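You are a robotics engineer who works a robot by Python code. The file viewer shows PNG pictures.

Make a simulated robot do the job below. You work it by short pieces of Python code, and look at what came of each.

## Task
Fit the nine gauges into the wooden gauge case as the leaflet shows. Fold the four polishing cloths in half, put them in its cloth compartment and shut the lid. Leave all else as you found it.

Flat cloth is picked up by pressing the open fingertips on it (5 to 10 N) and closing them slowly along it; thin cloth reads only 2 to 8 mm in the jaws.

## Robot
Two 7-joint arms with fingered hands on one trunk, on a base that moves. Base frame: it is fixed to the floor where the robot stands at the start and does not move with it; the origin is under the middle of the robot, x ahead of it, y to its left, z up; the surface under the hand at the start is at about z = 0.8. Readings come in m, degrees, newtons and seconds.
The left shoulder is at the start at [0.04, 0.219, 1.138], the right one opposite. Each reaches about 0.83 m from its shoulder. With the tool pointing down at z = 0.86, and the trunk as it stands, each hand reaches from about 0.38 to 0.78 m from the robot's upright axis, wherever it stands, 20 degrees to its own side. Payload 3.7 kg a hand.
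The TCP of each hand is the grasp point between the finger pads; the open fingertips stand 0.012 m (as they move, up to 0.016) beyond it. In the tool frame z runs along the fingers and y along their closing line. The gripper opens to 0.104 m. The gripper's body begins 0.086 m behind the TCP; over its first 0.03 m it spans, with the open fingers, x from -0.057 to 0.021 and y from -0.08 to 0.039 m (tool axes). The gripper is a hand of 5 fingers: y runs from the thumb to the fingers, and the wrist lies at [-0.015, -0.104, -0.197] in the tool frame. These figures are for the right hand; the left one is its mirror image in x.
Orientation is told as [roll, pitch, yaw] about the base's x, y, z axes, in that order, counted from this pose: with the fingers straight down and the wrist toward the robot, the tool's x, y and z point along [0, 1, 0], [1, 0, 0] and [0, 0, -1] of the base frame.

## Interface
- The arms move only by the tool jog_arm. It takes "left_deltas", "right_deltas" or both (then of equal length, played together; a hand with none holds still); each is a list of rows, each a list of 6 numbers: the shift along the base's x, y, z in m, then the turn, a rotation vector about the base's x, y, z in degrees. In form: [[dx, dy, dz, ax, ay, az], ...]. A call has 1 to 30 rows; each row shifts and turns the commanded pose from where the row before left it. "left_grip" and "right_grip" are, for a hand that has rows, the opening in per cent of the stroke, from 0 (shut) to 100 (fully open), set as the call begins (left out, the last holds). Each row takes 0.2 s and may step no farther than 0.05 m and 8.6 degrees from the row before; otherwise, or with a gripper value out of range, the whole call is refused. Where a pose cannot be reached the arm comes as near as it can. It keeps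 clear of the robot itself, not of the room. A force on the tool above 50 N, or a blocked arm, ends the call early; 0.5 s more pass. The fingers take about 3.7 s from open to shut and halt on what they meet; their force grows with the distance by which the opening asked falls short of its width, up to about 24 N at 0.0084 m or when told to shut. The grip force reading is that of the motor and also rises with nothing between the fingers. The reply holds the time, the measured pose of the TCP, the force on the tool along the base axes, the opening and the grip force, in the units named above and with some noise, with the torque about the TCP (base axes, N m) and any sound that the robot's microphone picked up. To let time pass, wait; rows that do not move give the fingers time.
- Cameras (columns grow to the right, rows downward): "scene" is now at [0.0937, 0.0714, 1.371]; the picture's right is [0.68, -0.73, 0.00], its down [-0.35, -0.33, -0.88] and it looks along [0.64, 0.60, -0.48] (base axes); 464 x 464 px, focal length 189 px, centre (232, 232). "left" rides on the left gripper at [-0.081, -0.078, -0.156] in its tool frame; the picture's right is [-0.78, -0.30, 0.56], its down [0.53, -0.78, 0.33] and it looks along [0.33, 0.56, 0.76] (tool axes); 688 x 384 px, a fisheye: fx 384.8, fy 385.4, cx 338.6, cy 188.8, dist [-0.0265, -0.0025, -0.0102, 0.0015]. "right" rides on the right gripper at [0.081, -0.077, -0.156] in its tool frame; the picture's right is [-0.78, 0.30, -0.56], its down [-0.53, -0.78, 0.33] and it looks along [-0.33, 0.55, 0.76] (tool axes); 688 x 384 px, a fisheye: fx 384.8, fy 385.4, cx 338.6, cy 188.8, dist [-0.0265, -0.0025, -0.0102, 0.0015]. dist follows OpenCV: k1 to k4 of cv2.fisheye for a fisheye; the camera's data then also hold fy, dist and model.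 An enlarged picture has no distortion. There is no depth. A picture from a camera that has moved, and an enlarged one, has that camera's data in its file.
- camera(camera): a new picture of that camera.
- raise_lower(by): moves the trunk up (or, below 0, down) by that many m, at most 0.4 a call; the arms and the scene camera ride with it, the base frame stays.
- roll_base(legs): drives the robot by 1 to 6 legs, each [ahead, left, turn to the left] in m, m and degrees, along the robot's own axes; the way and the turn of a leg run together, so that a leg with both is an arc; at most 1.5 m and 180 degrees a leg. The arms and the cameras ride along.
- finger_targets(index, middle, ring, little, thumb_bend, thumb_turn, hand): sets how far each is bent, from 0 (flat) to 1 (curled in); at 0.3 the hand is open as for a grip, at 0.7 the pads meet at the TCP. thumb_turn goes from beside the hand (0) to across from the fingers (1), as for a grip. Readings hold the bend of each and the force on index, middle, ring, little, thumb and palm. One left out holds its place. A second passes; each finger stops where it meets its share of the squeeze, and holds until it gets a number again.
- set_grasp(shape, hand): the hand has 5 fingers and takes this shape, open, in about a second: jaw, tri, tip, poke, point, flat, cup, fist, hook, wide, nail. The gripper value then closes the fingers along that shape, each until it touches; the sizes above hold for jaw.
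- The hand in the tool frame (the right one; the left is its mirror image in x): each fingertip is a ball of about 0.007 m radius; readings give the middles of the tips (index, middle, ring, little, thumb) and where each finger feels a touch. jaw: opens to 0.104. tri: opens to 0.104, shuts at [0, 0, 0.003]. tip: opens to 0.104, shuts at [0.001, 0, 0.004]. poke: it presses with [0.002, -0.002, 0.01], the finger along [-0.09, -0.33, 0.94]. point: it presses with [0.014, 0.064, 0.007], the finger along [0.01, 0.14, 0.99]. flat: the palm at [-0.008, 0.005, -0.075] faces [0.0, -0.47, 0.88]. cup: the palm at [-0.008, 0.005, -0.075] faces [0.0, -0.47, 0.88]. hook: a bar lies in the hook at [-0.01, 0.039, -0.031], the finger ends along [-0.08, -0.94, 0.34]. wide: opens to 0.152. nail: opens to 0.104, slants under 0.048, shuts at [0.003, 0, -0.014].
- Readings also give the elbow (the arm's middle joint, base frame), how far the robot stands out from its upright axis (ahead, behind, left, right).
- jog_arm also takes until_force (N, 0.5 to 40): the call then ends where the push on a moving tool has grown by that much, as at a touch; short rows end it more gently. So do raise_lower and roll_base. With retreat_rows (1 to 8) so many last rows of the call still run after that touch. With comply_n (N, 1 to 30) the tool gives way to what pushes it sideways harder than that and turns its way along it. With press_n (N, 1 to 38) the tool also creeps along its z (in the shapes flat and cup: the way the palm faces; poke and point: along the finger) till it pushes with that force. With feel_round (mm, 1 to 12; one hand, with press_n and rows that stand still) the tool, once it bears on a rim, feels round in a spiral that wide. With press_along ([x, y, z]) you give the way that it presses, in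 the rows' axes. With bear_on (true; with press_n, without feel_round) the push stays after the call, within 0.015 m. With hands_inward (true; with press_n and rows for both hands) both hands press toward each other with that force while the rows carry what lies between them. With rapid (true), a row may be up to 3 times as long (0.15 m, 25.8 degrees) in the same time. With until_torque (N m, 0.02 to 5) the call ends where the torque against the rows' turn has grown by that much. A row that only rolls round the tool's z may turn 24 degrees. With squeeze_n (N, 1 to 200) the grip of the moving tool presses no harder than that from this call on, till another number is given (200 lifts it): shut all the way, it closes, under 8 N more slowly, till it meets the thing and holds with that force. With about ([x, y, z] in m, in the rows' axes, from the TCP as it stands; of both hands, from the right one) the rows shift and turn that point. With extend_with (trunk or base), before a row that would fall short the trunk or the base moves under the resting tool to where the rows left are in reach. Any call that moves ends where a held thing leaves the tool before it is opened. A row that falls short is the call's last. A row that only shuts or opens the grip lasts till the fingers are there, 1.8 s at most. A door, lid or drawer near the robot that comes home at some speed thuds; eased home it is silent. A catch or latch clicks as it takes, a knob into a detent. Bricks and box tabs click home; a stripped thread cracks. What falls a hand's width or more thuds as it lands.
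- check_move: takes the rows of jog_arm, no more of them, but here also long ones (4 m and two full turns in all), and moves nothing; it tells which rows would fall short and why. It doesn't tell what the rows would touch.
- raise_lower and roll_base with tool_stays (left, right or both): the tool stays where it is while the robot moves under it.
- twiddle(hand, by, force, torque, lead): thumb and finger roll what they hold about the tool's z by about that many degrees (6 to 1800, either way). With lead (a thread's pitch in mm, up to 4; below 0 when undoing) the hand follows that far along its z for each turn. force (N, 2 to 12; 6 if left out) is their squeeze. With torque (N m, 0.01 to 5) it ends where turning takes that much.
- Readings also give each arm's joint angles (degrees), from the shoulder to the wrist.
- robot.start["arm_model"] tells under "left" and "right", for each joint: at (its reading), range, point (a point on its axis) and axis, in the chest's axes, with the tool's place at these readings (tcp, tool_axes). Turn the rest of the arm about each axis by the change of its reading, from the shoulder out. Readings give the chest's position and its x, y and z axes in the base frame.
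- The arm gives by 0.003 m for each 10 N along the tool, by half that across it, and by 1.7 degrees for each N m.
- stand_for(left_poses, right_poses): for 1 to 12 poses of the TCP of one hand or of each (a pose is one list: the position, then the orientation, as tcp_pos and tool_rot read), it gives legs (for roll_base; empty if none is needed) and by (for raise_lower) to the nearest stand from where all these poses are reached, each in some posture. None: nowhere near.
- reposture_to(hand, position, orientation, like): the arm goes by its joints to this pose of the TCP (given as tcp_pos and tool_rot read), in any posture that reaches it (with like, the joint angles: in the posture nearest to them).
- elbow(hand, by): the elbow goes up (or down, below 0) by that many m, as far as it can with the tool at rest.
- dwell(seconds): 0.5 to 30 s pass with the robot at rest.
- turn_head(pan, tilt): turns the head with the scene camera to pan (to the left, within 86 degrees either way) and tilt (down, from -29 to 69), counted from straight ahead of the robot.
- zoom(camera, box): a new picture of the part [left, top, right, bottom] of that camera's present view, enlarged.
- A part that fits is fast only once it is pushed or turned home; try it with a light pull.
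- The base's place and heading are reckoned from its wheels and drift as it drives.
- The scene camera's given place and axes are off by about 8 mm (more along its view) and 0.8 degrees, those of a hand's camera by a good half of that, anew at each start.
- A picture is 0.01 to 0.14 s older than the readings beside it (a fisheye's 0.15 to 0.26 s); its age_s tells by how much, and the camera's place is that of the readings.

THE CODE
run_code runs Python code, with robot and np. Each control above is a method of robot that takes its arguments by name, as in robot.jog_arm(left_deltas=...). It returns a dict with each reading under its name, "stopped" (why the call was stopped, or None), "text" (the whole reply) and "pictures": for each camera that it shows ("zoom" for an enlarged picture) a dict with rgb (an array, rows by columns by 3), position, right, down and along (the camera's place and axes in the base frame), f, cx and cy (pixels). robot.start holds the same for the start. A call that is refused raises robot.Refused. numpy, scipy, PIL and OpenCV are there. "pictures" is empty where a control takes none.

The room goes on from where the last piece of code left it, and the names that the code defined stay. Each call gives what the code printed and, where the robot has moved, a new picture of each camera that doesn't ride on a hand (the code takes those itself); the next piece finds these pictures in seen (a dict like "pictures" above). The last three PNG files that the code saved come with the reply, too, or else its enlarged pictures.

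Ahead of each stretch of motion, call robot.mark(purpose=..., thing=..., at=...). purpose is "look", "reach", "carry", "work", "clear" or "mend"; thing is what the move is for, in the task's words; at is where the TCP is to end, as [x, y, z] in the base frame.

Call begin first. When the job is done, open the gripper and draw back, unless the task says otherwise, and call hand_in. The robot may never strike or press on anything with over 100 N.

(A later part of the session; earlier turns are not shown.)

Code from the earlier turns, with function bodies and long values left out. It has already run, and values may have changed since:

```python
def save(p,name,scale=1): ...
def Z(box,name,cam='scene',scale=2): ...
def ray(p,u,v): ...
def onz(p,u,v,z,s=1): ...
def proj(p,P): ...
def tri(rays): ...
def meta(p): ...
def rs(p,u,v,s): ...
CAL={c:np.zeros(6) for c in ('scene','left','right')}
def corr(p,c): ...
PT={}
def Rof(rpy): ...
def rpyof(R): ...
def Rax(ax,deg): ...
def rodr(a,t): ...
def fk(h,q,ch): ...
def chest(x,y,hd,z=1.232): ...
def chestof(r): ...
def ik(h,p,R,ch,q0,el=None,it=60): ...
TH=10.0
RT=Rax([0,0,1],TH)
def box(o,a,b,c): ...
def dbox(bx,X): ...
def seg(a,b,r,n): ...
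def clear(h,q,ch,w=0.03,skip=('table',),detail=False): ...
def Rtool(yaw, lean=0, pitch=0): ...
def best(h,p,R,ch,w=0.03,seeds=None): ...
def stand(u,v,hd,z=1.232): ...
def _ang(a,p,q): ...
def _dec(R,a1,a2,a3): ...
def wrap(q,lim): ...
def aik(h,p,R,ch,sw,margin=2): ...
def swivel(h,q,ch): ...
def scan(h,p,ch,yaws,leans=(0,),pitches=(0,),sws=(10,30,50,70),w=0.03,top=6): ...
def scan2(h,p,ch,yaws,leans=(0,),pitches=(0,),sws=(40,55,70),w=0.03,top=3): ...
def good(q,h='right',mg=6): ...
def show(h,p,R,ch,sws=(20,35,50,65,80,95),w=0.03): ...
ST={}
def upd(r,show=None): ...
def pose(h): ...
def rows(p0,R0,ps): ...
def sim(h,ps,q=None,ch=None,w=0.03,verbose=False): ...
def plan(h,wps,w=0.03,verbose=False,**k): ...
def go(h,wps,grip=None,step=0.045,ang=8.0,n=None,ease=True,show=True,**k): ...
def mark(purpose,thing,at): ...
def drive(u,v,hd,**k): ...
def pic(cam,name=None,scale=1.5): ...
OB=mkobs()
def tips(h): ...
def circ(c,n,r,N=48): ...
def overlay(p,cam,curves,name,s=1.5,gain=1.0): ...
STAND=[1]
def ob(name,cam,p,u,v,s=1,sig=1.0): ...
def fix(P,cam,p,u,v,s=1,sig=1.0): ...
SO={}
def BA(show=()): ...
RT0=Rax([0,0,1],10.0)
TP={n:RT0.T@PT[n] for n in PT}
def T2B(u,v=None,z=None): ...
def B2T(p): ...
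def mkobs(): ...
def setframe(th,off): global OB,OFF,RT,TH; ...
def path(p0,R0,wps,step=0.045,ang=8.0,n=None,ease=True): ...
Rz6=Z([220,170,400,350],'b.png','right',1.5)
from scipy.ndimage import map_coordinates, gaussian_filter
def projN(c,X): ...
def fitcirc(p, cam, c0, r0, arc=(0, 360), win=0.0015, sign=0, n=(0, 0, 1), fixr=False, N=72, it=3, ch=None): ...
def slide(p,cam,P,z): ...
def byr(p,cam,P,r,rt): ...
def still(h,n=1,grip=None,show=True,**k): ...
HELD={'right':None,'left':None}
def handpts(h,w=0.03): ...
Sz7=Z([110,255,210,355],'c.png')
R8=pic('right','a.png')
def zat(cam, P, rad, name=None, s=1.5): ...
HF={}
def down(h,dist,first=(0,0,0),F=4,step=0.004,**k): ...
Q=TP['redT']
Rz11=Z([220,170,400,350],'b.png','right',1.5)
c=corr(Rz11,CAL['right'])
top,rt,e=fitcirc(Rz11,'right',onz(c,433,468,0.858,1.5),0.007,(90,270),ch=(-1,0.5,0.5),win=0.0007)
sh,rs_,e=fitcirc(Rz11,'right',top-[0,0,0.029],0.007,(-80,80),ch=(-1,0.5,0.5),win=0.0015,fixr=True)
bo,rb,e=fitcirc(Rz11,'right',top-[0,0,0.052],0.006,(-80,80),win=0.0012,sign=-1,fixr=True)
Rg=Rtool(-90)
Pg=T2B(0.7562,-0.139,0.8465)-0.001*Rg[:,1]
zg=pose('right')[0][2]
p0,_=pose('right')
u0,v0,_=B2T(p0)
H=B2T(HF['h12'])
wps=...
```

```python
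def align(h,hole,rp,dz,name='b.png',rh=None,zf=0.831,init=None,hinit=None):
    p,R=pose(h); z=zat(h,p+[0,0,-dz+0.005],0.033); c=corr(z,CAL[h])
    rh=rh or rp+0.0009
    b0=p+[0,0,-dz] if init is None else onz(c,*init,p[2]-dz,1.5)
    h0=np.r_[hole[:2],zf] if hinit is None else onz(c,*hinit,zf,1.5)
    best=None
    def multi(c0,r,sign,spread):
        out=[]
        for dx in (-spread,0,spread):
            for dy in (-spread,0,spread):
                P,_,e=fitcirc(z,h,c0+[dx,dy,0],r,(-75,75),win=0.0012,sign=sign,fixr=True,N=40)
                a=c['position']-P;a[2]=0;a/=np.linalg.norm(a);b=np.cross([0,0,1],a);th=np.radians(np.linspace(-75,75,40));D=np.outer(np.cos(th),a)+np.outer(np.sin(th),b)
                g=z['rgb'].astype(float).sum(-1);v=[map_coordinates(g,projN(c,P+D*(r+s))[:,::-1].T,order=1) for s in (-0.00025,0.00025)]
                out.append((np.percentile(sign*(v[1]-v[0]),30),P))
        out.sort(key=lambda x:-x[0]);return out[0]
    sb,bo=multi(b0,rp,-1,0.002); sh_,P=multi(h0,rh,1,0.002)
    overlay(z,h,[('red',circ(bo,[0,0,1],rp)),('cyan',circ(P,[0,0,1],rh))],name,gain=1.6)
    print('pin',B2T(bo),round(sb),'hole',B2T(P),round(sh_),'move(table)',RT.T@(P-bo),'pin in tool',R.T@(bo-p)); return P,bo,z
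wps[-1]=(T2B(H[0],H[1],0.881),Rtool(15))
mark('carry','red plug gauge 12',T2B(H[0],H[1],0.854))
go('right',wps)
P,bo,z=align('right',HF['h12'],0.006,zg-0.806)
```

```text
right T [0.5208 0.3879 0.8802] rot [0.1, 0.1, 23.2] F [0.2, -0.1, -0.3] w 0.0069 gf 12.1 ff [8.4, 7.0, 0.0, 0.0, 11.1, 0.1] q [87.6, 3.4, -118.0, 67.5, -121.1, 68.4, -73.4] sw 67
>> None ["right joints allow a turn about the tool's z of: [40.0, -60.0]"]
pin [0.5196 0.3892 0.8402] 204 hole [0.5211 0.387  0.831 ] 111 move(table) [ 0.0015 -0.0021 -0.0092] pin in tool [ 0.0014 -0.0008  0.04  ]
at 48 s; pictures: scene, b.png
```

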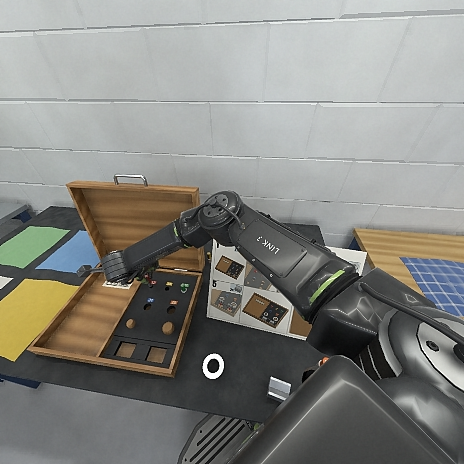

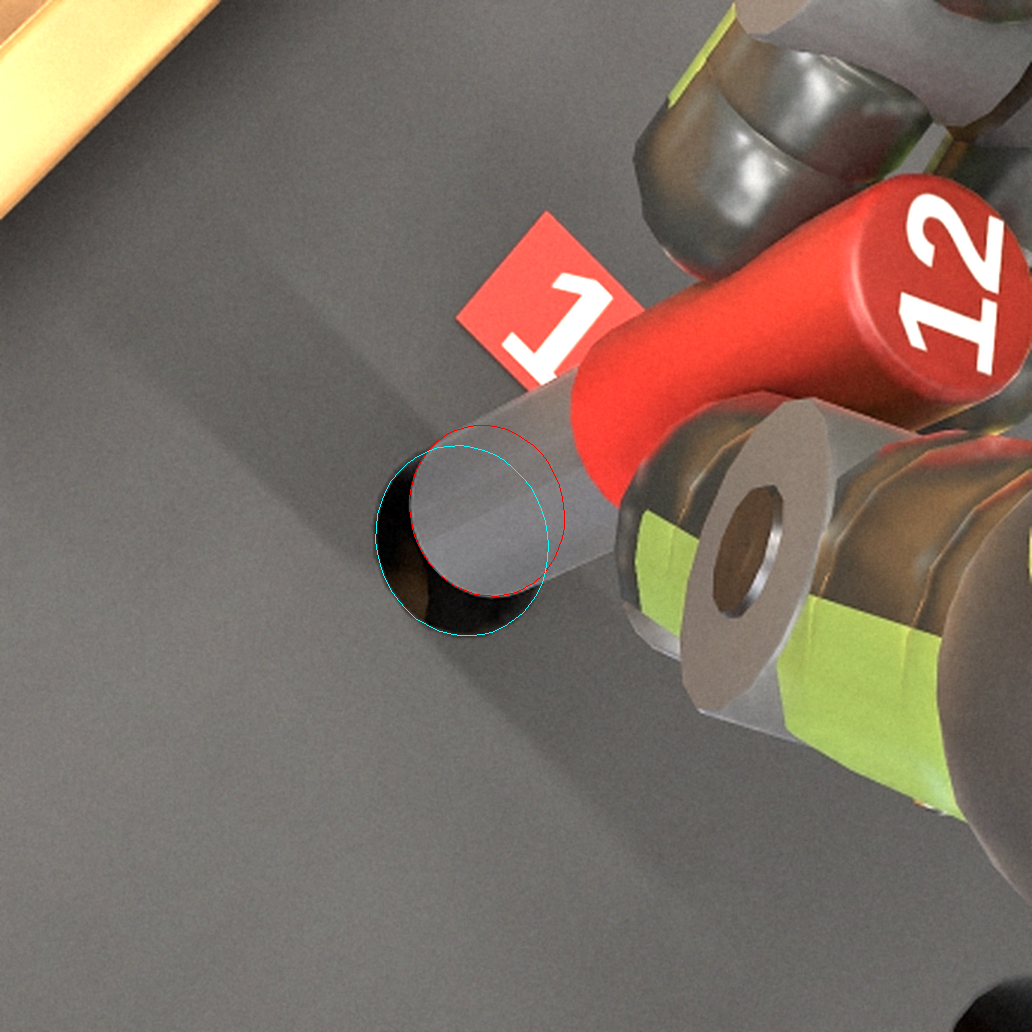

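```python
def nudge(h,d,n=1,**k):
    return upd(robot.jog_arm(**{h+'_deltas':[[float(x)/n for x in d]+[0,0,0]]*n},**k),h[0])
d=P-bo; nudge('right',[d[0],d[1],-0.005])
P,bo,z=align('right',P,0.006,zg-0.806)
```

```text
right T [0.5225 0.3864 0.8758] rot [0.1, 0.1, 23.2] F [0.0, -0.2, 0.0] w 0.0069 gf 11.7 ff [8.4, 7.0, 0.1, 0.0, 11.2, 0.0] q [87.1, 3.5, -118.2, 67.2, -121.5, 67.9, -73.3] sw 67
>> None ["right joints allow a turn about the tool's z of: [40.0, -60.0]"]
pin [0.5216 0.3878 0.8358] 201 hole [0.5211 0.3885 0.831 ] 132 move(table) [-0.0006  0.0007 -0.0048] pin in tool [ 0.0015 -0.0004  0.04  ]
at 48 s; pictures: scene, b.png
```

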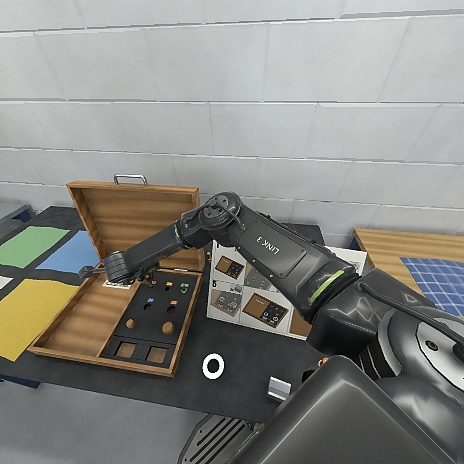

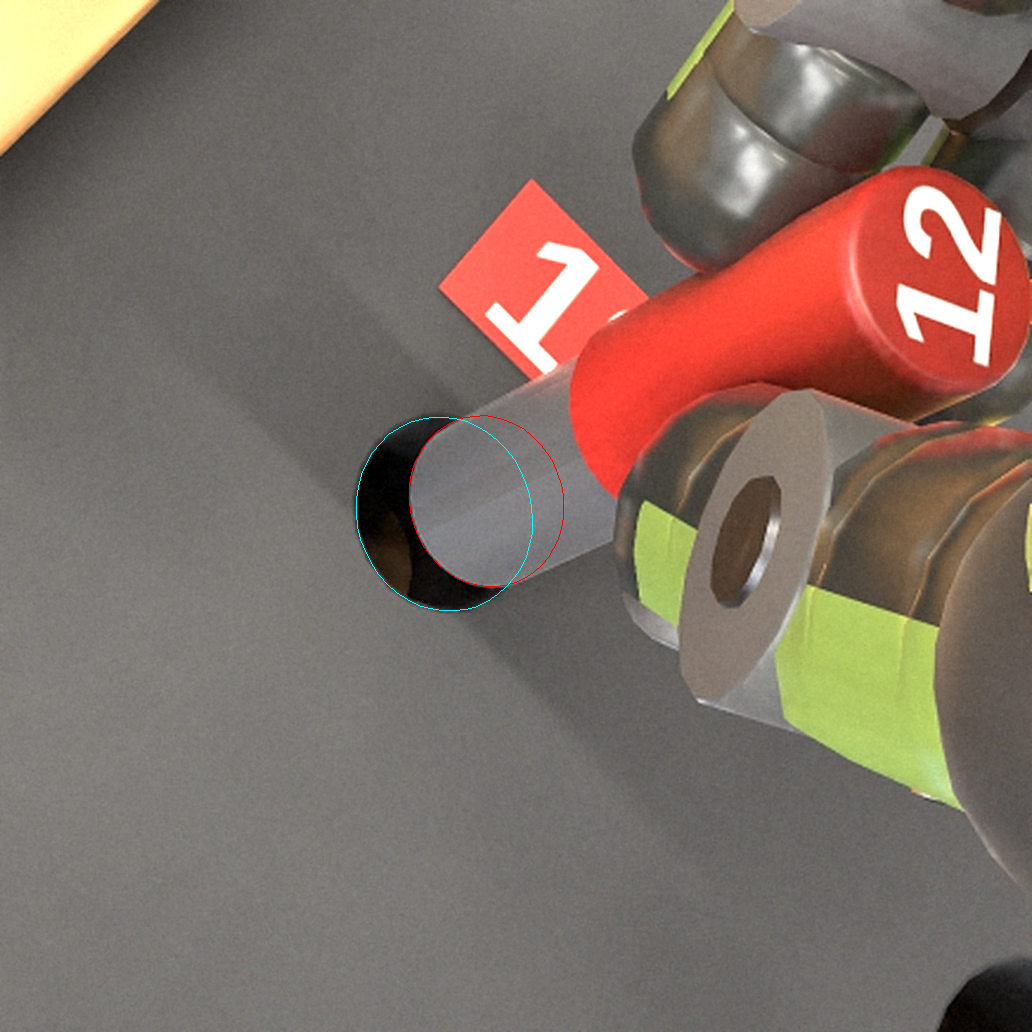

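```python
upd(robot.dwell(seconds=0.5),'r')
P,bo,z=align('right',P,0.006,zg-0.806); print(z['age_s'])
```

```text
right T [0.5225 0.3864 0.8757] rot [0.1, 0.1, 23.2] F [0.0, -0.2, -0.1] w 0.0069 gf 12.3 ff [8.4, 7.0, 0.0, 0.0, 11.1, 0.0] q [87.1, 3.5, -118.2, 67.2, -121.5, 67.9, -73.3] sw 67
pin [0.5216 0.3878 0.8357] 215 hole [0.521  0.3886 0.831 ] 144 move(table) [-0.0006  0.0007 -0.0047] pin in tool [ 0.0016 -0.0004  0.04  ]
0.202
at 49 s; pictures: scene, b.png
```

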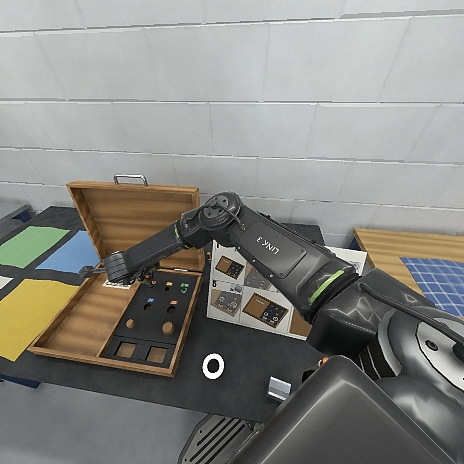

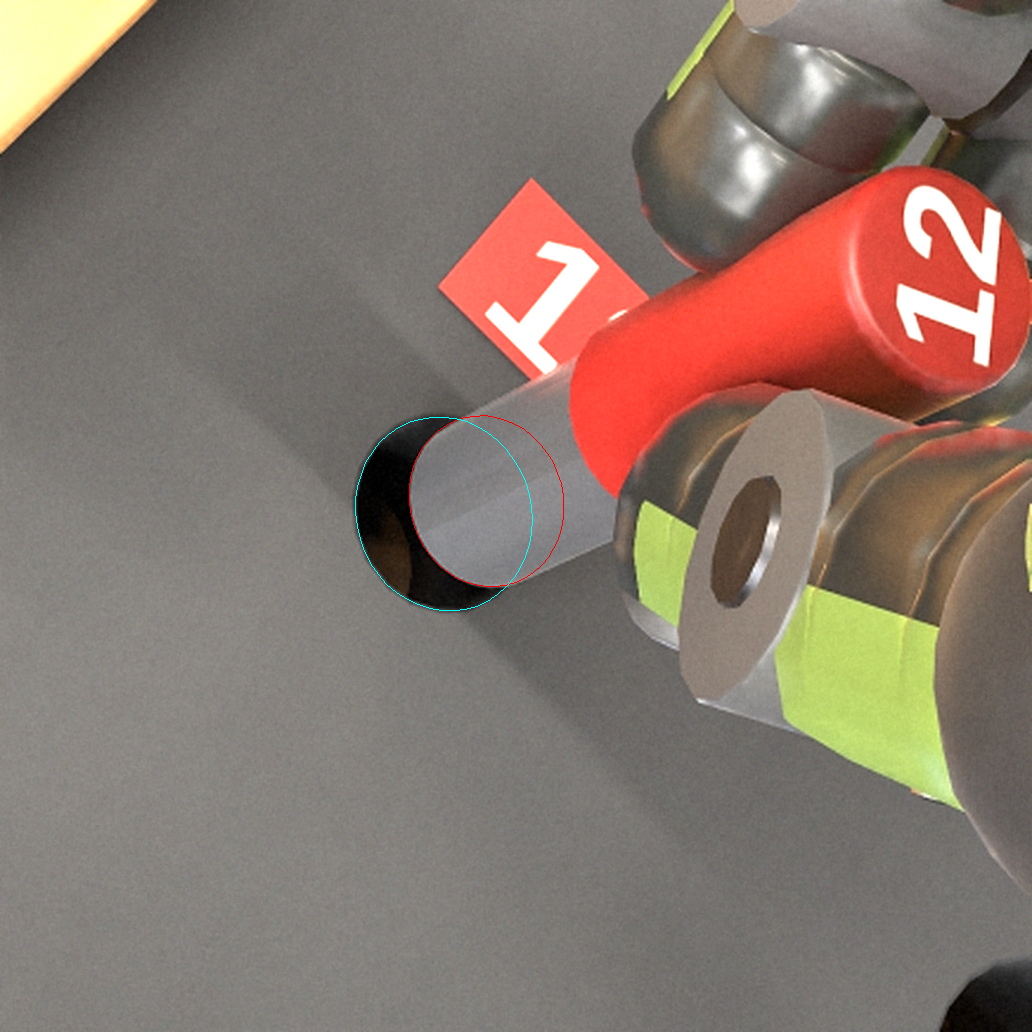

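```python
mark('work','red plug gauge 12',pose('right')[0]-[0,0,0.022])
d=P-bo; r=down('right',0.03,[d[0]*0.8,d[1]*0.8,0],F=3)
print('expected',zg+0.008)
z=zat('right',pose('right')[0]-[0,0,0.02],0.035,'b.png')
```

```text
right T [0.5218 0.3872 0.8541] rot [0.1, 0.1, 23.2] F [-0.8, 0.0, 1.1] w 0.0069 gf 12.0 ff [8.3, 6.8, 0.1, 0.1, 11.8, 0.0] q [84.6, 2.4, -119.1, 64.4, -122.8, 66.2, -72.8] sw 67
>> stopped in row 8 (right hand): the force on the tool changed by as much as was asked; the commanded pose now lies on the row's line, as far along as the tool got ["right joints allow a turn about the tool's z of: [40.0, -60.0]", "stopped in row 8 (right hand): the force on the tool changed by as much as was asked; the commanded pose now lies on the row's line, as far along as the tool got"]
expected 0.854
at 51 s; pictures: scene, b.png
```

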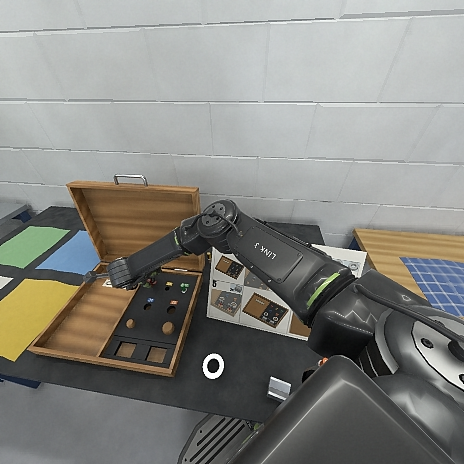

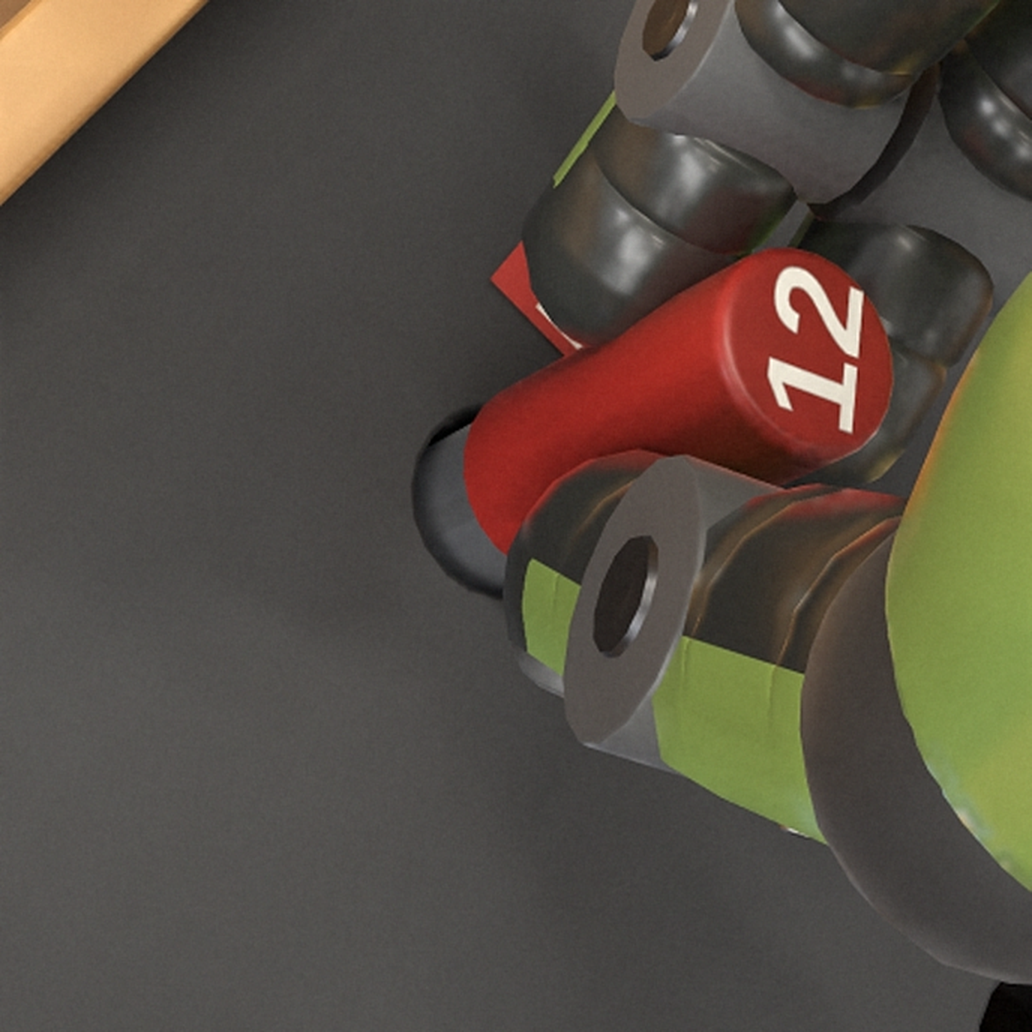

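```python
def _hp(h,w=0.03):
    A=np.array; g=w/2+0.007; S=[]; sh=ST[h+'_shape']
    for k,(x,dz) in enumerate(((0.008,0),(-0.009,0),(-0.028,-0.004),(-0.045,-0.018))):
        if sh in('tri',) and k>=2 or sh=='tip' and k>=1:
            S+=seg(A([x,0.022,-0.08]),A([x,0.026,-0.04]),0.011,3)+seg(A([x,0.026,-0.04]),A([x,-0.008,-0.05]),0.01,3)
        else:
            S+=seg(A([x*1.4 if x>0 else x,0.024,-0.085]),A([x,0.02+g*0.6,-0.04+dz/2]),0.011,3)+seg(A([x,0.02+g*0.6,-0.04+dz/2]),A([x,g,0.004+dz]),0.008,4)
    S+=seg(A([0.003,-0.035,-0.10]),A([0.003,-0.025-g*0.4,-0.06]),0.018,3)+seg(A([0,-0.025-g*0.4,-0.05]),A([0,-g,0.003]),0.009,4)
    for x in (0,-0.034): S+=seg(A([x,0.012,-0.095]),A([x,-0.045,-0.135]),0.024,4)
    S+=seg(A([-0.015,-0.05,-0.135]),A([-0.015,-0.104,-0.197]),0.035,4)
    S+=[(A([0.086,-0.084,-0.166]),0.027)]+seg(A([0.085,-0.083,-0.165]),A([0.01,-0.08,-0.16]),0.016,4)
    X=A([s[0] for s in S]);r=A([s[1] for s in S])
    if h=='left': X[:,0]*=-1
    return X,r
def handclear(h,p,R,w=0.025,names=('leaf','lid')):
    X,r=handpts(h,w);X=X@R.T+p;return [round(float((dbox(OB[n],X)-r).min()),3) for n in names]
HELD['right']=None
print({n:TP[n] for n in ('yelT','lidBRi','lidBRo','lidTRo','leafUL','leafLL','foot')})
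Y=T2B(TP['yelT'][0],TP['yelT'][1],0.848)
for pi in (-15,0,15):
  print('pitch',pi)
  for y in (30,45,60,75,90,105,120):
    print(y,[handclear('right',Y,Rtool(y,l,pi)) for l in (0,10,20,30,40)])
```

```text
{'yelT': array([0.6794, 0.2058, 0.863 ]), 'lidBRi': array([0.5965, 0.2128, 0.8505]), 'lidBRo': array([0.6359, 0.2118, 0.8469]), 'lidTRo': array([0.695 , 0.2138, 1.1538]), 'leafUL': array([0.5928, 0.1489, 1.0714]), 'leafLL': array([0.4444, 0.1641, 0.8127]), 'foot': array([0.6373, 0.1452, 0.8089])}
pitch -15
30 [[-0.036, -0.006], [-0.022, 0.01], [-0.008, 0.018], [-0.021, 0.017], [-0.006, 0.016]]
45 [[-0.012, -0.003], [-0.019, 0.014], [-0.02, 0.022], [-0.003, 0.021], [0.017, 0.02]]
60 [[-0.027, 0.001], [-0.017, 0.017], [-0.0, 0.027], [0.02, 0.026], [0.044, 0.025]]
75 [[-0.01, 0.003], [0.005, 0.018], [0.025, 0.029], [0.047, 0.029], [0.072, 0.029]]
90 [[0.017, 0.003], [0.033, 0.018], [0.052, 0.023], [0.075, 0.024], [0.1, 0.025]]
105 [[0.049, 0.005], [0.063, 0.015], [0.081, 0.019], [0.103, 0.019], [0.128, 0.02]]
120 [[0.083, 0.003], [0.095, 0.01], [0.11, 0.015], [0.129, 0.015], [0.152, 0.016]]
pitch 0
30 [[-0.022, -0.006], [-0.002, 0.012], [0.01, 0.016], [0.003, 0.018], [0.021, 0.018]]
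45 [[-0.003, -0.004], [0.008, 0.015], [-0.0, 0.023], [0.017, 0.023], [0.04, 0.022]]
60 [[-0.004, -0.002], [-0.009, 0.016], [0.009, 0.028], [0.034, 0.028], [0.062, 0.027]]
75 [[-0.018, -0.001], [0.002, 0.018], [0.025, 0.028], [0.053, 0.028], [0.084, 0.027]]
90 [[0.0, -0.001], [0.02, 0.016], [0.044, 0.023], [0.073, 0.022], [0.105, 0.022]]
105 [[0.023, -0.004], [0.042, 0.011], [0.065, 0.018], [0.093, 0.018], [0.123, 0.018]]
120 [[0.049, -0.008], [0.064, 0.005], [0.085, 0.011], [0.11, 0.014], [0.138, 0.014]]
pitch 15
30 [[0.016, -0.02], [0.033, -0.017], [0.043, -0.017], [0.039, 0.013], [0.053, 0.02]]
45 [[0.025, -0.008], [0.046, -0.013], [0.037, -0.006], [0.046, 0.019], [0.069, 0.025]]
60 [[0.037, -0.006], [0.03, -0.007], [0.035, 0.004], [0.055, 0.021], [0.085, 0.03]]
75 [[0.014, -0.004], [0.019, 0.005], [0.037, 0.012], [0.066, 0.022], [0.099, 0.025]]
90 [[-0.003, -0.006], [0.016, 0.016], [0.043, 0.018], [0.076, 0.021], [0.111, 0.02]]
105 [[0.001, -0.009], [0.023, 0.006], [0.052, 0.015], [0.086, 0.016], [0.121, 0.016]]
120 [[0.018, -0.018], [0.035, -0.005], [0.063, 0.005], [0.095, 0.01], [0.13, 0.013]]
at 51 s; pictures: none, as the robot has not moved
```

```python
def armclear(h,q,ch):
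    t,R,P,A=fk(h,q,ch);S=seg(P[1],P[3],0.055,8)+seg(P[3],P[5],0.04,12);Xa=np.array([s[0] for s in S]);ra=np.array([s[1] for s in S])
    return min(float((dbox(OB[n],Xa)-ra).min()) for n in ('leaf','lid','handle'))
res=[]
for u in (0.06,0.08):
  for v in (0.15,0.2,0.25,0.3,0.35,0.4):
    for hd in (20,30,40,50,60,70):
        ch=stand(u,v,hd)
        for y,l in ((75,20),(85,20),(75,28),(60,30),(65,25),(45,40),(85,15)):
            R=Rtool(y,l);cs=[]
            for sw in (30,45,60,75):
                qs=[q for q in aik('right',Y,R,ch,sw) if q[3]>25]
                cs.append((round(armclear('right',qs[0],ch),3),qs[0].round().astype(int).tolist()) if qs else (-1,None))
            sc=sorted([c[0] for c in cs])[-2]
            res.append((sc,(u,v,hd),y,l,[c[0] for c in cs],cs[2][1] or cs[1][1]))
res.sort(key=lambda x:-x[0])
for x in [x for x in res if x[1][0]==0.06][:22]: print(x)
for x in [x for x in res if x[1][0]==0.08][:10]: print(x)
```

```text
(0.058, (0.06, 0.15, 70), 85, 20, [0.068, 0.058, 0.042, 0.018], [106, 103, -143, 74, -29, 51, 108])
(0.055, (0.06, 0.15, 60), 85, 15, [0.063, 0.055, 0.041, 0.02], [39, 87, -76, 76, -30, 43, 110])
(0.055, (0.06, 0.15, 70), 85, 15, [0.064, 0.055, 0.04, 0.018], [97, 104, -134, 79, -32, 44, 108])
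(0.052, (0.06, 0.2, 60), 85, 20, [0.062, 0.052, 0.036, 0.013], [-29, 86, -8, 70, -28, 53, 106])
(0.052, (0.06, 0.2, 70), 85, 20, [0.062, 0.052, 0.034, 0.011], [102, 108, -138, 72, -30, 55, 103])
(0.05, (0.06, 0.15, 60), 75, 20, [0.059, 0.05, 0.036, 0.014], [1, 87, -38, 77, -28, 40, 117])
(0.05, (0.06, 0.15, 70), 75, 28, [0.062, 0.05, -1, 0.01], [84, 97, -134, 71, -5, 50, 102])
(0.05, (0.06, 0.2, 60), 85, 15, [0.06, 0.05, 0.035, 0.014], [-63, 85, 26, 76, -31, 47, 106])
(0.049, (0.06, 0.15, 70), 75, 20, [0.059, 0.049, 0.034, 0.012], [99, 106, -136, 80, -29, 41, 115])
(0.049, (0.06, 0.2, 70), 85, 15, [0.059, 0.049, 0.033, 0.01], [96, 110, -133, 78, -32, 49, 103])
(0.045, (0.06, 0.25, 60), 85, 20, [0.057, 0.045, 0.028, 0.007], [-60, 82, 23, 68, -29, 58, 102])
(0.044, (0.06, 0.2, 60), 75, 20, [0.055, 0.044, -1, 0.007], [-2, 94, -47, 76, -7, 41, 99])
(0.044, (0.06, 0.25, 70), 85, 20, [0.056, 0.044, 0.026, 0.005], [101, 113, -137, 69, -31, 61, 99])
(0.043, (0.06, 0.2, 70), 75, 28, [0.056, 0.043, 0.025, 0.001], [107, 109, -144, 69, -25, 57, 110])
(0.043, (0.06, 0.25, 60), 85, 15, [0.055, 0.043, 0.028, 0.006], [105, 100, -141, 74, -31, 52, 101])
(0.042, (0.06, 0.15, 60), 65, 25, [0.052, 0.042, 0.027, 0.006], [-33, 86, -6, 78, -24, 36, 123])
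(0.042, (0.06, 0.2, 70), 75, 20, [0.054, 0.042, 0.026, 0.003], [97, 112, -134, 78, -30, 47, 110])
(0.041, (0.06, 0.15, 70), 65, 25, [0.052, 0.041, 0.025, 0.003], [100, 108, -138, 81, -26, 38, 121])
(0.041, (0.06, 0.25, 70), 85, 15, [0.054, 0.041, 0.026, 0.003], [96, 115, -132, 75, -33, 54, 98])
(0.038, (0.06, 0.15, 50), 85, 20, [-1, 0.051, 0.038, 0.018], [76, 69, -113, 64, -25, 51, 111])
(0.038, (0.06, 0.15, 60), 60, 30, [0.048, 0.038, 0.022, -0.001], [-33, 84, -6, 77, -20, 37, 124])
(0.038, (0.06, 0.3, 60), 85, 20, [0.05, 0.038, -1, 0.002], [83, 96, -132, 65, -14, 61, 89])
(0.066, (0.08, 0.15, 70), 85, 20, [0.077, 0.066, 0.049, 0.024], [100, 105, -137, 80, -30, 47, 109])
(0.063, (0.08, 0.15, 60), 85, 15, [0.07, 0.063, 0.049, 0.027], [-12, 89, -26, 82, -33, 39, 112])
(0.063, (0.08, 0.15, 70), 85, 15, [0.071, 0.063, 0.047, 0.023], [93, 106, -131, 85, -34, 41, 110])
(0.061, (0.08, 0.2, 60), 85, 20, [0.071, 0.061, 0.044, 0.019], [-58, 84, 21, 77, -30, 50, 107])
(0.06, (0.08, 0.15, 70), 75, 28, [0.071, 0.06, 0.041, 0.016], [106, 106, -143, 77, -25, 48, 115])
(0.059, (0.08, 0.2, 70), 85, 20, [0.071, 0.059, 0.041, 0.015], [97, 110, -135, 78, -31, 52, 105])
(0.058, (0.08, 0.15, 60), 75, 20, [0.066, 0.058, 0.043, 0.02], [-47, 87, 8, 83, -30, 36, 119])
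(0.057, (0.08, 0.15, 70), 75, 20, [0.066, 0.057, 0.041, 0.017], [95, 108, -133, 85, -31, 38, 117])
(0.057, (0.08, 0.2, 60), 85, 15, [0.066, 0.057, 0.042, 0.019], [101, 97, -139, 82, -33, 43, 108])
(0.056, (0.08, 0.2, 70), 85, 15, [0.066, 0.056, 0.039, 0.015], [93, 112, -131, 84, -34, 46, 105])
at 51 s; pictures: none, as the robot has not moved
```

```python
TP['ring2']=np.array([0.698,0.036,0.82]); TP['V2']=np.array([0.748,0.158,0.835])
def bestsw(p,R,ch,sws=(30,45,60,75)):
    o=[]
    for sw in sws:
        qs=[q for q in aik('right',p,R,ch,sw) if q[3]>25]
        o.append(round(armclear('right',qs[0],ch),3) if qs else None)
    return o
for st in [(0.0576,0.0117,41.6),(0.07,0.02,52),(0.07,0.06,45),(0.07,0.06,55),(0.07,0.1,45),(0.07,0.1,55),(0.07,0.15,52)]:
    ch=stand(*st); print(st)
    print('  yel',bestsw(Y,Rtool(80,20),ch),bestsw(Y,Rtool(85,15),ch),' h16',bestsw(T2B(0.52,0.3265,0.86),Rtool(60,20),ch))
    B_=T2B(TP['blueT'][0],TP['blueT'][1],0.847)
    print('  blue',bestsw(B_,Rtool(75),ch),bestsw(B_,Rtool(-90),ch))
    p=T2B(0.698,0.036,0.816); print('  ring2',bestsw(p,Rtool(90),ch),bestsw(p,Rtool(100,10),ch),bestsw(p,Rtool(-90),ch),handclear('right',p,Rtool(90),0.06),handclear('right',p,Rtool(100,10),0.06))
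    p=T2B(0.748,0.158,0.825); print('  V2',bestsw(p,Rtool(90),ch),bestsw(p,Rtool(90,10),ch),handclear('right',p,Rtool(90),0.06))
```

```text
(0.0576, 0.0117, 41.6)
  yel [None, 0.025, 0.017, 0.006] [None, 0.029, 0.022, 0.01]  h16 [None, 0.009, 0.005, 0.003]
  blue [None, 0.055, 0.049, 0.041] [None, 0.059, 0.044, 0.023]
  ring2 [None, 0.035, 0.021, 0.002] [None, 0.032, 0.019, 0.004] [None, -0.001, -0.006, -0.016] [0.047, 0.132] [0.08, 0.133]
  V2 [None, 0.021, 0.013, 0.003] [None, None, None, None] [0.075, 0.08]
(0.07, 0.02, 52)
  yel [None, 0.057, 0.048, 0.03] [None, 0.058, 0.049, 0.034]  h16 [None, None, 0.002, -0.003]
  blue [0.067, 0.059, None, 0.038] [0.079, 0.069, 0.052, 0.029]
  ring2 [None, None, 0.032, 0.009] [None, 0.057, 0.041, 0.018] [None, 0.021, 0.017, 0.007] [0.047, 0.132] [0.08, 0.133]
  V2 [None, 0.06, 0.048, 0.027] [None, 0.048, 0.034, 0.014] [0.075, 0.08]
(0.07, 0.06, 45)
  yel [None, 0.049, 0.039, 0.022] [None, 0.051, 0.042, 0.026]  h16 [None, None, 0.004, -0.001]
  blue [None, 0.044, 0.033, 0.022] [None, None, 0.045, 0.022]
  ring2 [None, 0.039, 0.023, 0.001] [None, 0.046, 0.03, 0.009] [None, 0.016, 0.011, -0.001] [0.047, 0.132] [0.08, 0.133]
  V2 [None, 0.05, 0.039, 0.021] [None, 0.033, 0.023, 0.011] [0.075, 0.08]
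(0.07, 0.06, 55)
  yel [None, 0.062, 0.05, 0.031] [None, None, 0.052, 0.034]  h16 [None, None, 0.001, -0.003]
  blue [None, None, None, 0.015] [0.076, 0.064, 0.046, 0.023]
  ring2 [0.054, 0.042, 0.026, 0.002] [None, 0.055, 0.037, 0.013] [None, 0.024, 0.02, 0.008] [0.047, 0.132] [0.08, 0.133]
  V2 [None, 0.065, 0.051, 0.029] [None, 0.059, 0.044, 0.019] [0.075, 0.08]
(0.07, 0.1, 45)
  yel [None, 0.051, 0.04, 0.021] [None, 0.052, 0.042, 0.024]  h16 [None, None, 0.004, -0.0]
  blue [0.034, 0.025, 0.016, 0.005] [None, None, 0.039, 0.018]
  ring2 [None, None, 0.017, -0.004] [None, 0.042, 0.026, 0.004] [None, 0.017, 0.011, -0.002] [0.047, 0.132] [0.08, 0.133]
  V2 [None, 0.052, 0.038, 0.019] [None, 0.038, 0.028, 0.013] [0.075, 0.08]
(0.07, 0.1, 55)
  yel [None, None, 0.048, 0.027] [None, None, 0.049, 0.03]  h16 [None, None, 0.001, -0.003]
  blue [0.033, 0.025, 0.016, 0.006] [0.07, 0.058, 0.04, 0.018]
  ring2 [0.049, 0.036, 0.019, -0.004] [None, 0.049, 0.031, 0.007] [None, None, 0.018, 0.004] [0.047, 0.132] [0.08, 0.133]
  V2 [None, 0.063, 0.047, 0.025] [None, 0.059, 0.044, 0.02] [0.075, 0.08]
(0.07, 0.15, 52)
  yel [None, None, 0.041, 0.02] [None, None, 0.043, 0.023]  h16 [None, None, 0.003, 0.0]
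  blue [None, None, None, None] [0.062, 0.05, 0.033, 0.012]
  ring2 [0.041, 0.028, 0.011, -0.012] [None, 0.039, 0.022, -0.0] [None, None, 0.013, -0.003] [0.047, 0.132] [0.08, 0.133]
  V2 [None, 0.057, 0.04, 0.018] [None, 0.052, 0.037, 0.017] [0.075, 0.08]
at 51 s; pictures: none, as the robot has not moved
```

```python
mark('clear','red plug gauge 12',T2B(0.52,0.10,1.17))
still('right',1,grip=28,show=False)
p0,R0_=pose('right'); u0,v0,_=B2T(p0)
wps=[(T2B(u0,v0,0.90),R0_),(T2B(u0-0.01,v0-0.03,0.99),Rtool(12)),(T2B(0.51,0.20,1.12),Rtool(5)),(T2B(0.56,0.03,1.20),Rtool(0))]
rw=plan('right',wps,w=0.03)
go('right',wps)
mark('reach','yellow plug gauge 16',Y)
r=drive(0.07,0.02,52); upd(r,'r'); STAND[0]=3
S7=pic('scene','a.png',2); R13=pic('right','b.png')
```

```text
>> None ["right joints allow a turn about the tool's z of: [40.0, -60.0]"]
sim worst (np.float64(0.037), 'lid/hand', 0) err 0.0 end q [ 136.   67. -105.  127.  -97.  106.  -87.] sw 89 rows 14
every row is in reach
right T [0.5591 0.0291 1.2002] rot [-0.3, -0.2, 8.4] F [0.0, 0.0, -0.4] w 0.0304 gf 0.0 ff [0.1, 0.1, 0.1, 0.0, 0.0, 0.2] q [134.9, 66.6, -103.9, 126.6, -97.5, 107.1, -87.1] sw 90
>> None ["right joints allow a turn about the tool's z of: [120.0, -70.0]"]
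base [0.0679 0.0157] 51.621849710143735 t 58.1
right T [0.5611 0.1242 1.1998] rot [-0.3, -0.1, 18.3] F [0.2, 0.2, -0.4] w 0.0304 gf 0.0 ff [0.0, 0.0, 0.0, 0.1, 0.0, 0.0] q [134.8, 66.6, -103.9, 126.5, -97.5, 107.1, -87.1] sw 90
at 58 s; pictures: scene, a.png, b.png
```

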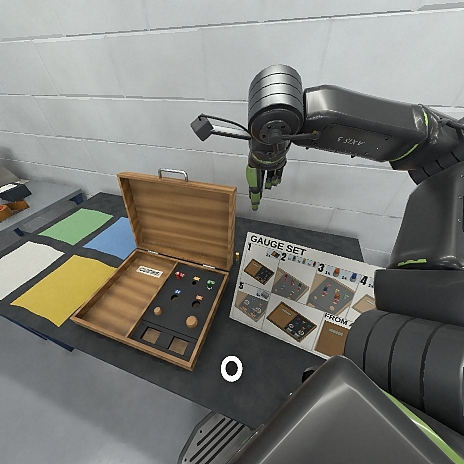

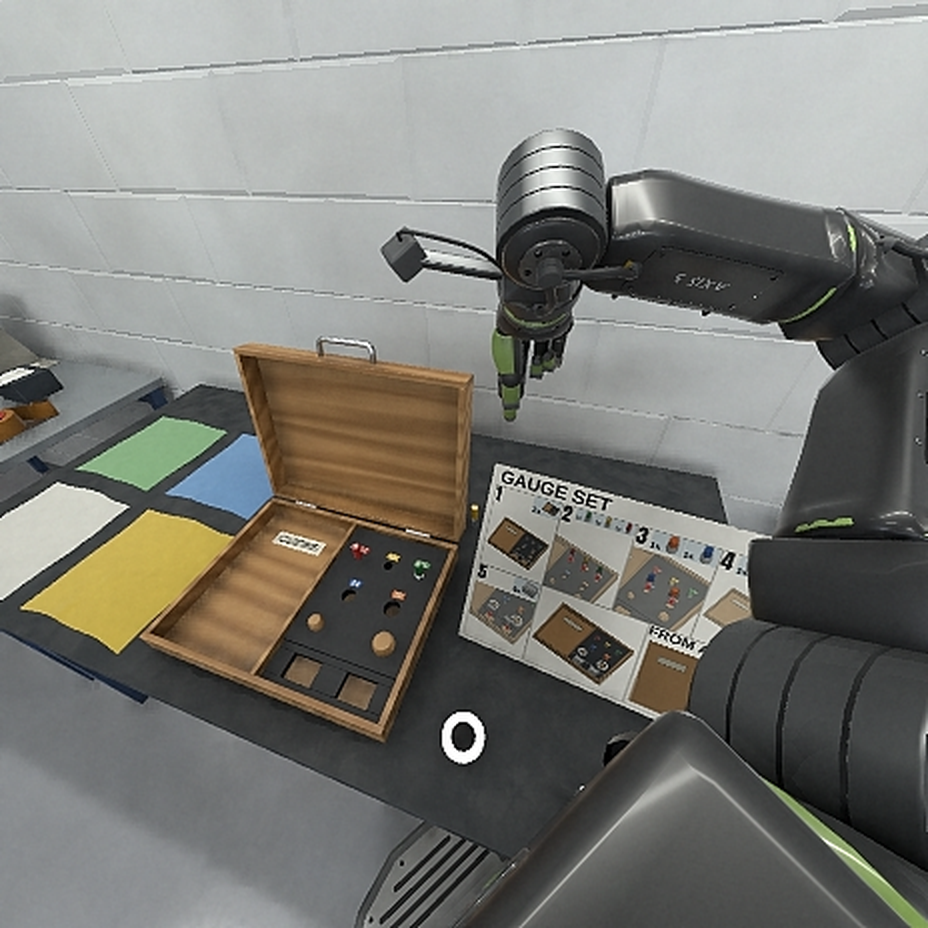

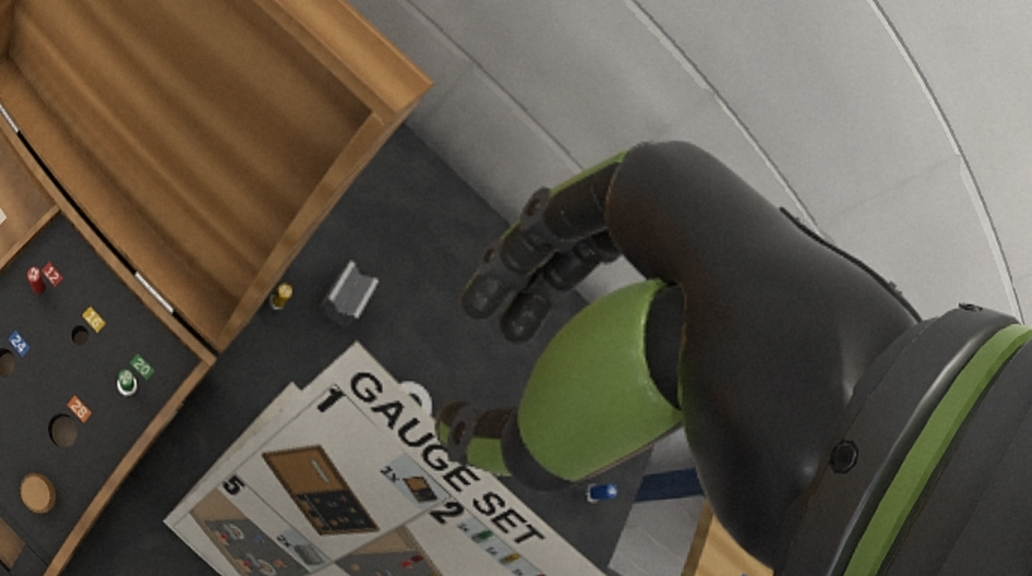

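```python
Rz13=Z([10,20,330,340],'a.png','right',1.5); Sz8=Z([180,170,290,280],'b.png'); Sz9=Z([160,240,260,340],'c.png')
```

```text
at 58 s; pictures: a.png, b.png, c.png
```

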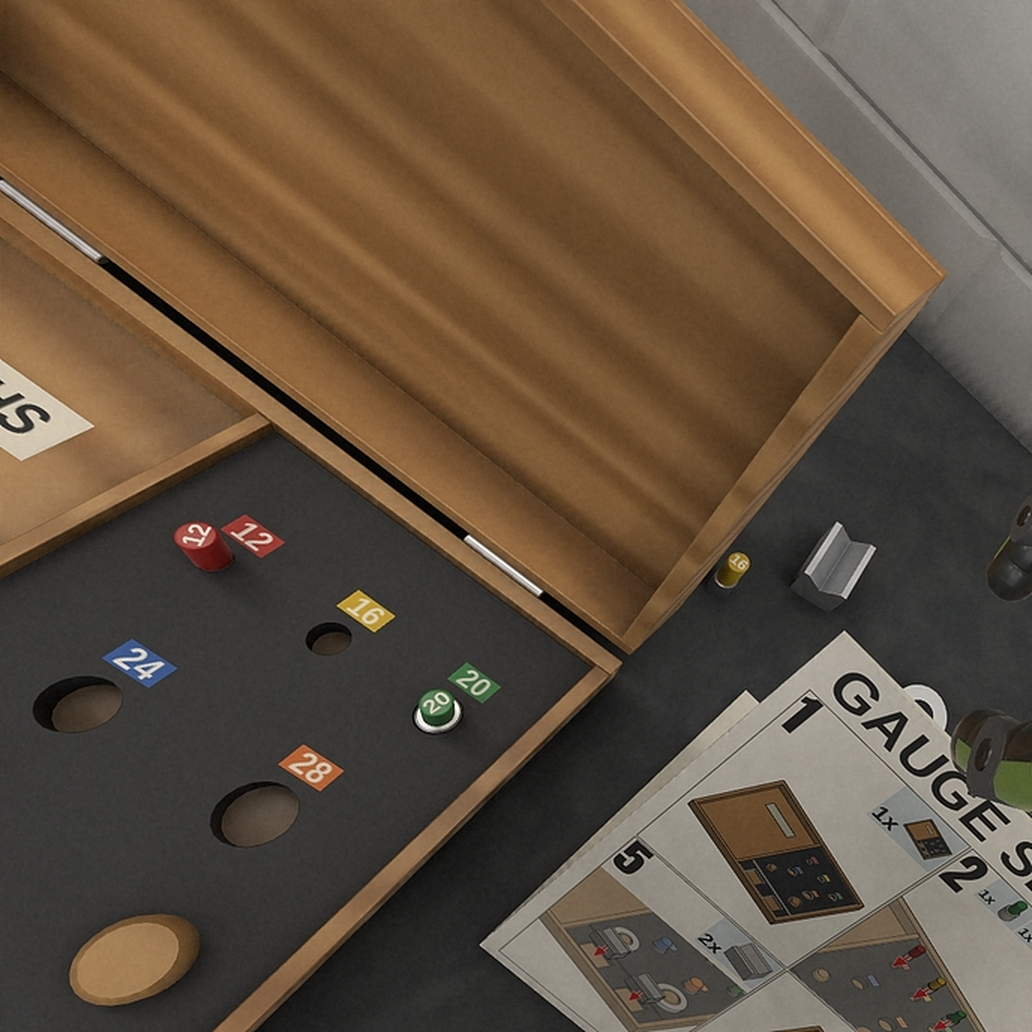

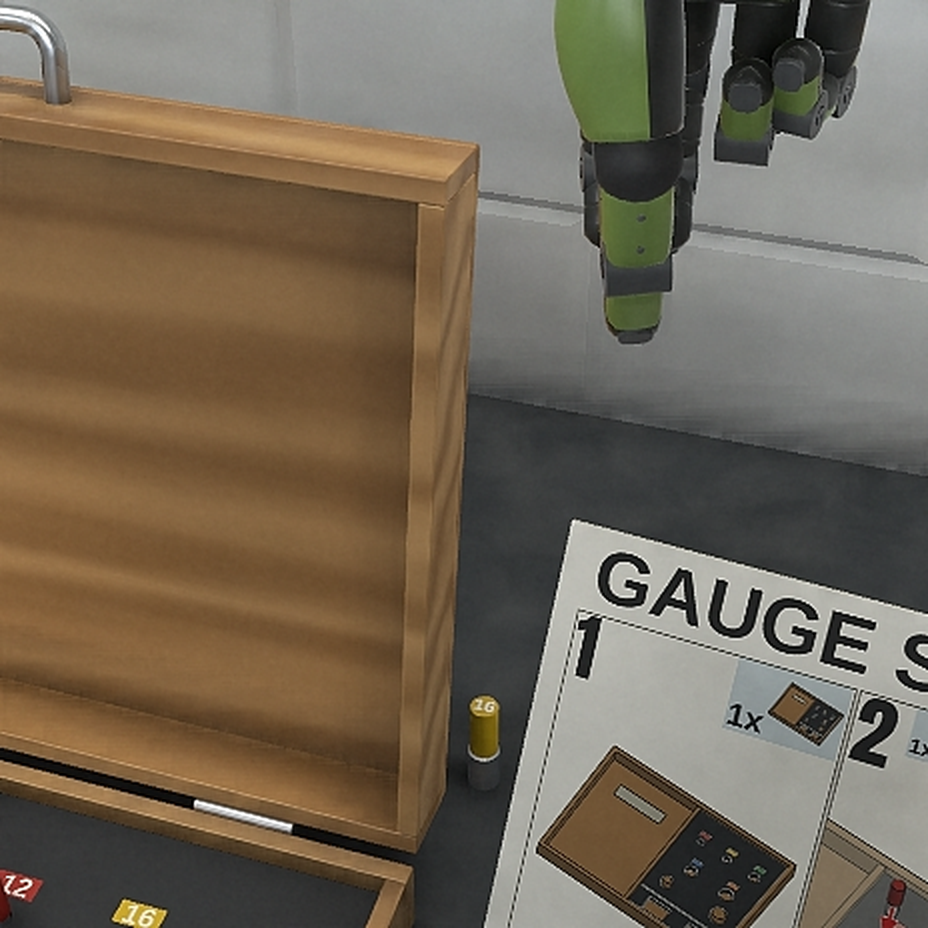

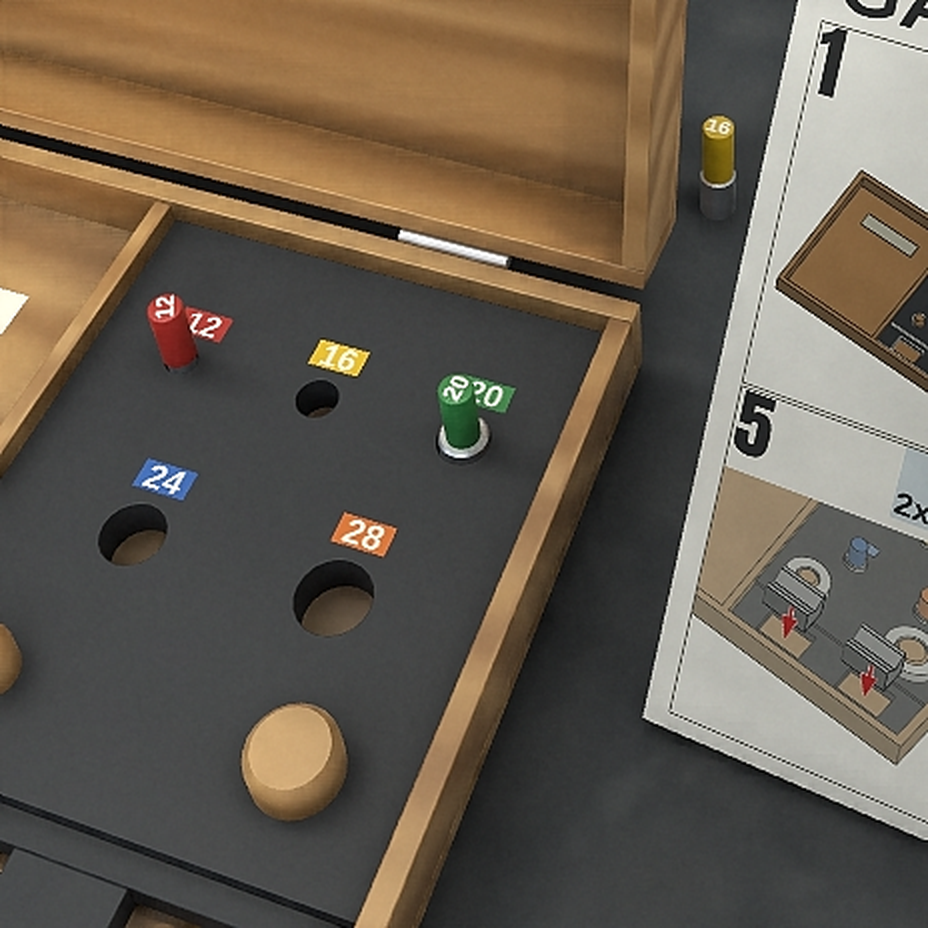

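```python
for n,u,v in [('lidTRi',895,316),('lidTRo',946,274),('lidBRi',627,654),('caseBR',622,661),('h16',329,638),('h24',77,703),('h28',255,814),('yelT',738,563),('leafUL',845,631),('leafLL',480,945),('foot',746,691),('postB',124,963)]: ob(n,'right',Rz13,u,v,1.5,1.2)
for n,u,v in [('lidTRi',447,180),('lidTRo',479,144),('lidBRi',414,852),('lidBRo',444,797),('caseBR',413,866),('yelT',485,706),('leafUL',572,520)]: ob(n,'scene',Sz8,u,v,2,1.2)
for n,u,v in [('h16',317,398),('h24',133,534),('h28',334,597),('leafLL',642,717),('postB',290,747),('caseBR',640,305)]: ob(n,'scene',Sz9,u,v,2,1.2)
STAND[0]=2
for n,u,v in [('h12',378,294),('h16',526,312),('h20',682,330),('h24',341,481),('h28',561,509),('postB',528,663),('caseBR',848,168),('leafLL',891,575),('lidBRi',849,151),('lidBRo',877,85)]: ob(n,'scene',Sz7,u,v,2,1.2)
ob('greenT','right',Rz6,418,463,1.5,3); ob('redT','right',Rz11,433,468,1.5,3)
for n in HF:
    uv=proj(corr(R8,CAL['right']),HF[n]); ob(n,'right',R8,*uv,1,0.3)
STAND[0]=3
CAL0={k:v.copy() for k,v in CAL.items()}
BA(('lidTRi','lidTRo','lidBRi','lidBRo','yelT','leafUL','leafLL','h16','h24','h28','postB','greenT','blueT','oraT','ring1'))
for n in PT:
    if n not in('ring2','V2'): TP[n]=RT0.T@PT[n]
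setframe(10+np.degrees(SO[3][2]),SO[3][:2])
for n in ('lidTRi','lidTRo','lidBRi','lidBRo','yelT','leafUL','h16','postB'): print(n,TP[n])
x,y,h0=ST['robot x, y, heading'];print('base',B2T([x,y,0])[:2],h0-TH)
```

```text
scene [ 0.0006 -0.0063  0.0075] [ 0.5371 -0.6937  0.2304]
left [-0.0011 -0.0005  0.0126] [-0.109   0.3676 -0.086 ]
right [ 0.0051  0.0094 -0.0047] [0.2207 0.5654 0.1214]
stand 1 [ 0.0034  0.0002 -0.0234]
stand 2 [ 0.0028 -0.0015 -0.0258]
stand 3 [ 0.0024 -0.0014 -0.0308]
blueT [ 0.7519 -0.2002  0.8587] [0.5, 0.0, 0.3, 0.0]
greenT [ 0.7014 -0.198   0.8594] [0.3, 0.3, 0.2, 0.1, 0.1]
h16 [0.5089 0.3419 0.8305] [0.5, 0.2, 0.6, 0.4, 0.4, 0.2, 0.2, 0.0]
h24 [0.4331 0.3807 0.8302] [0.3, 0.3, 0.3, 0.3, 0.2, 0.1, 0.2, 0.1]
h28 [0.4345 0.2964 0.8313] [0.5, 0.2, 0.7, 0.6, 0.3, 0.2, 0.5, 0.1]
leafLL [0.438  0.1771 0.8107] [0.7, 1.1, 0.2, 0.9, 0.9, 0.2, 1.6, 0.9, 1.0, 1.3]
leafUL [0.5877 0.1661 1.0697] [0.6, 0.4, 0.5, 0.7, 0.4, 0.4, 1.0, 1.3, 0.8]
lidBRi [0.5892 0.2305 0.8486] [0.4, 0.8, 0.6, 0.4, 1.3, 0.6, 0.2]
lidBRo [0.6289 0.2303 0.844 ] [1.5, 0.8, 0.9, 0.5, 1.5, 0.8]
lidTRi [0.6424 0.2314 1.1627] [0.3, 0.7, 0.9, 0.3, 0.8]
lidTRo [0.6859 0.2331 1.1543] [0.5, 0.4, 0.7, 0.5]
oraT [ 0.3501 -0.1722  0.8616] [0.5, 0.5, 1.2, 0.5]
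postB [0.3741 0.2794 0.8487] [0.6, 1.9, 1.9, 0.9, 0.9, 0.8, 2.0]
ring1 [0.3059 0.1231 0.8214] [0.8, 0.2, 0.5, 0.8, 1.1]
yelT [0.6716 0.2247 0.863 ] [0.4, 0.4, 0.3, 0.4, 0.4, 1.0]
fix [ 0.  -0.8 -0.4  1.   1.   0.1]
lidTRi [0.6522 0.2126 1.1627]
lidTRo [0.6957 0.2131 1.1543]
lidBRi [0.599  0.2132 0.8486]
lidBRo [0.6386 0.2119 0.844 ]
yelT [0.6811 0.2051 0.863 ]
leafUL [0.5956 0.1489 1.0697]
h16 [0.5218 0.3268 0.8305]
postB [0.3853 0.2682 0.8487]
base [0.0691 0.0172] 51.767440282986286
at 58 s; pictures: none, as the robot has not moved
```

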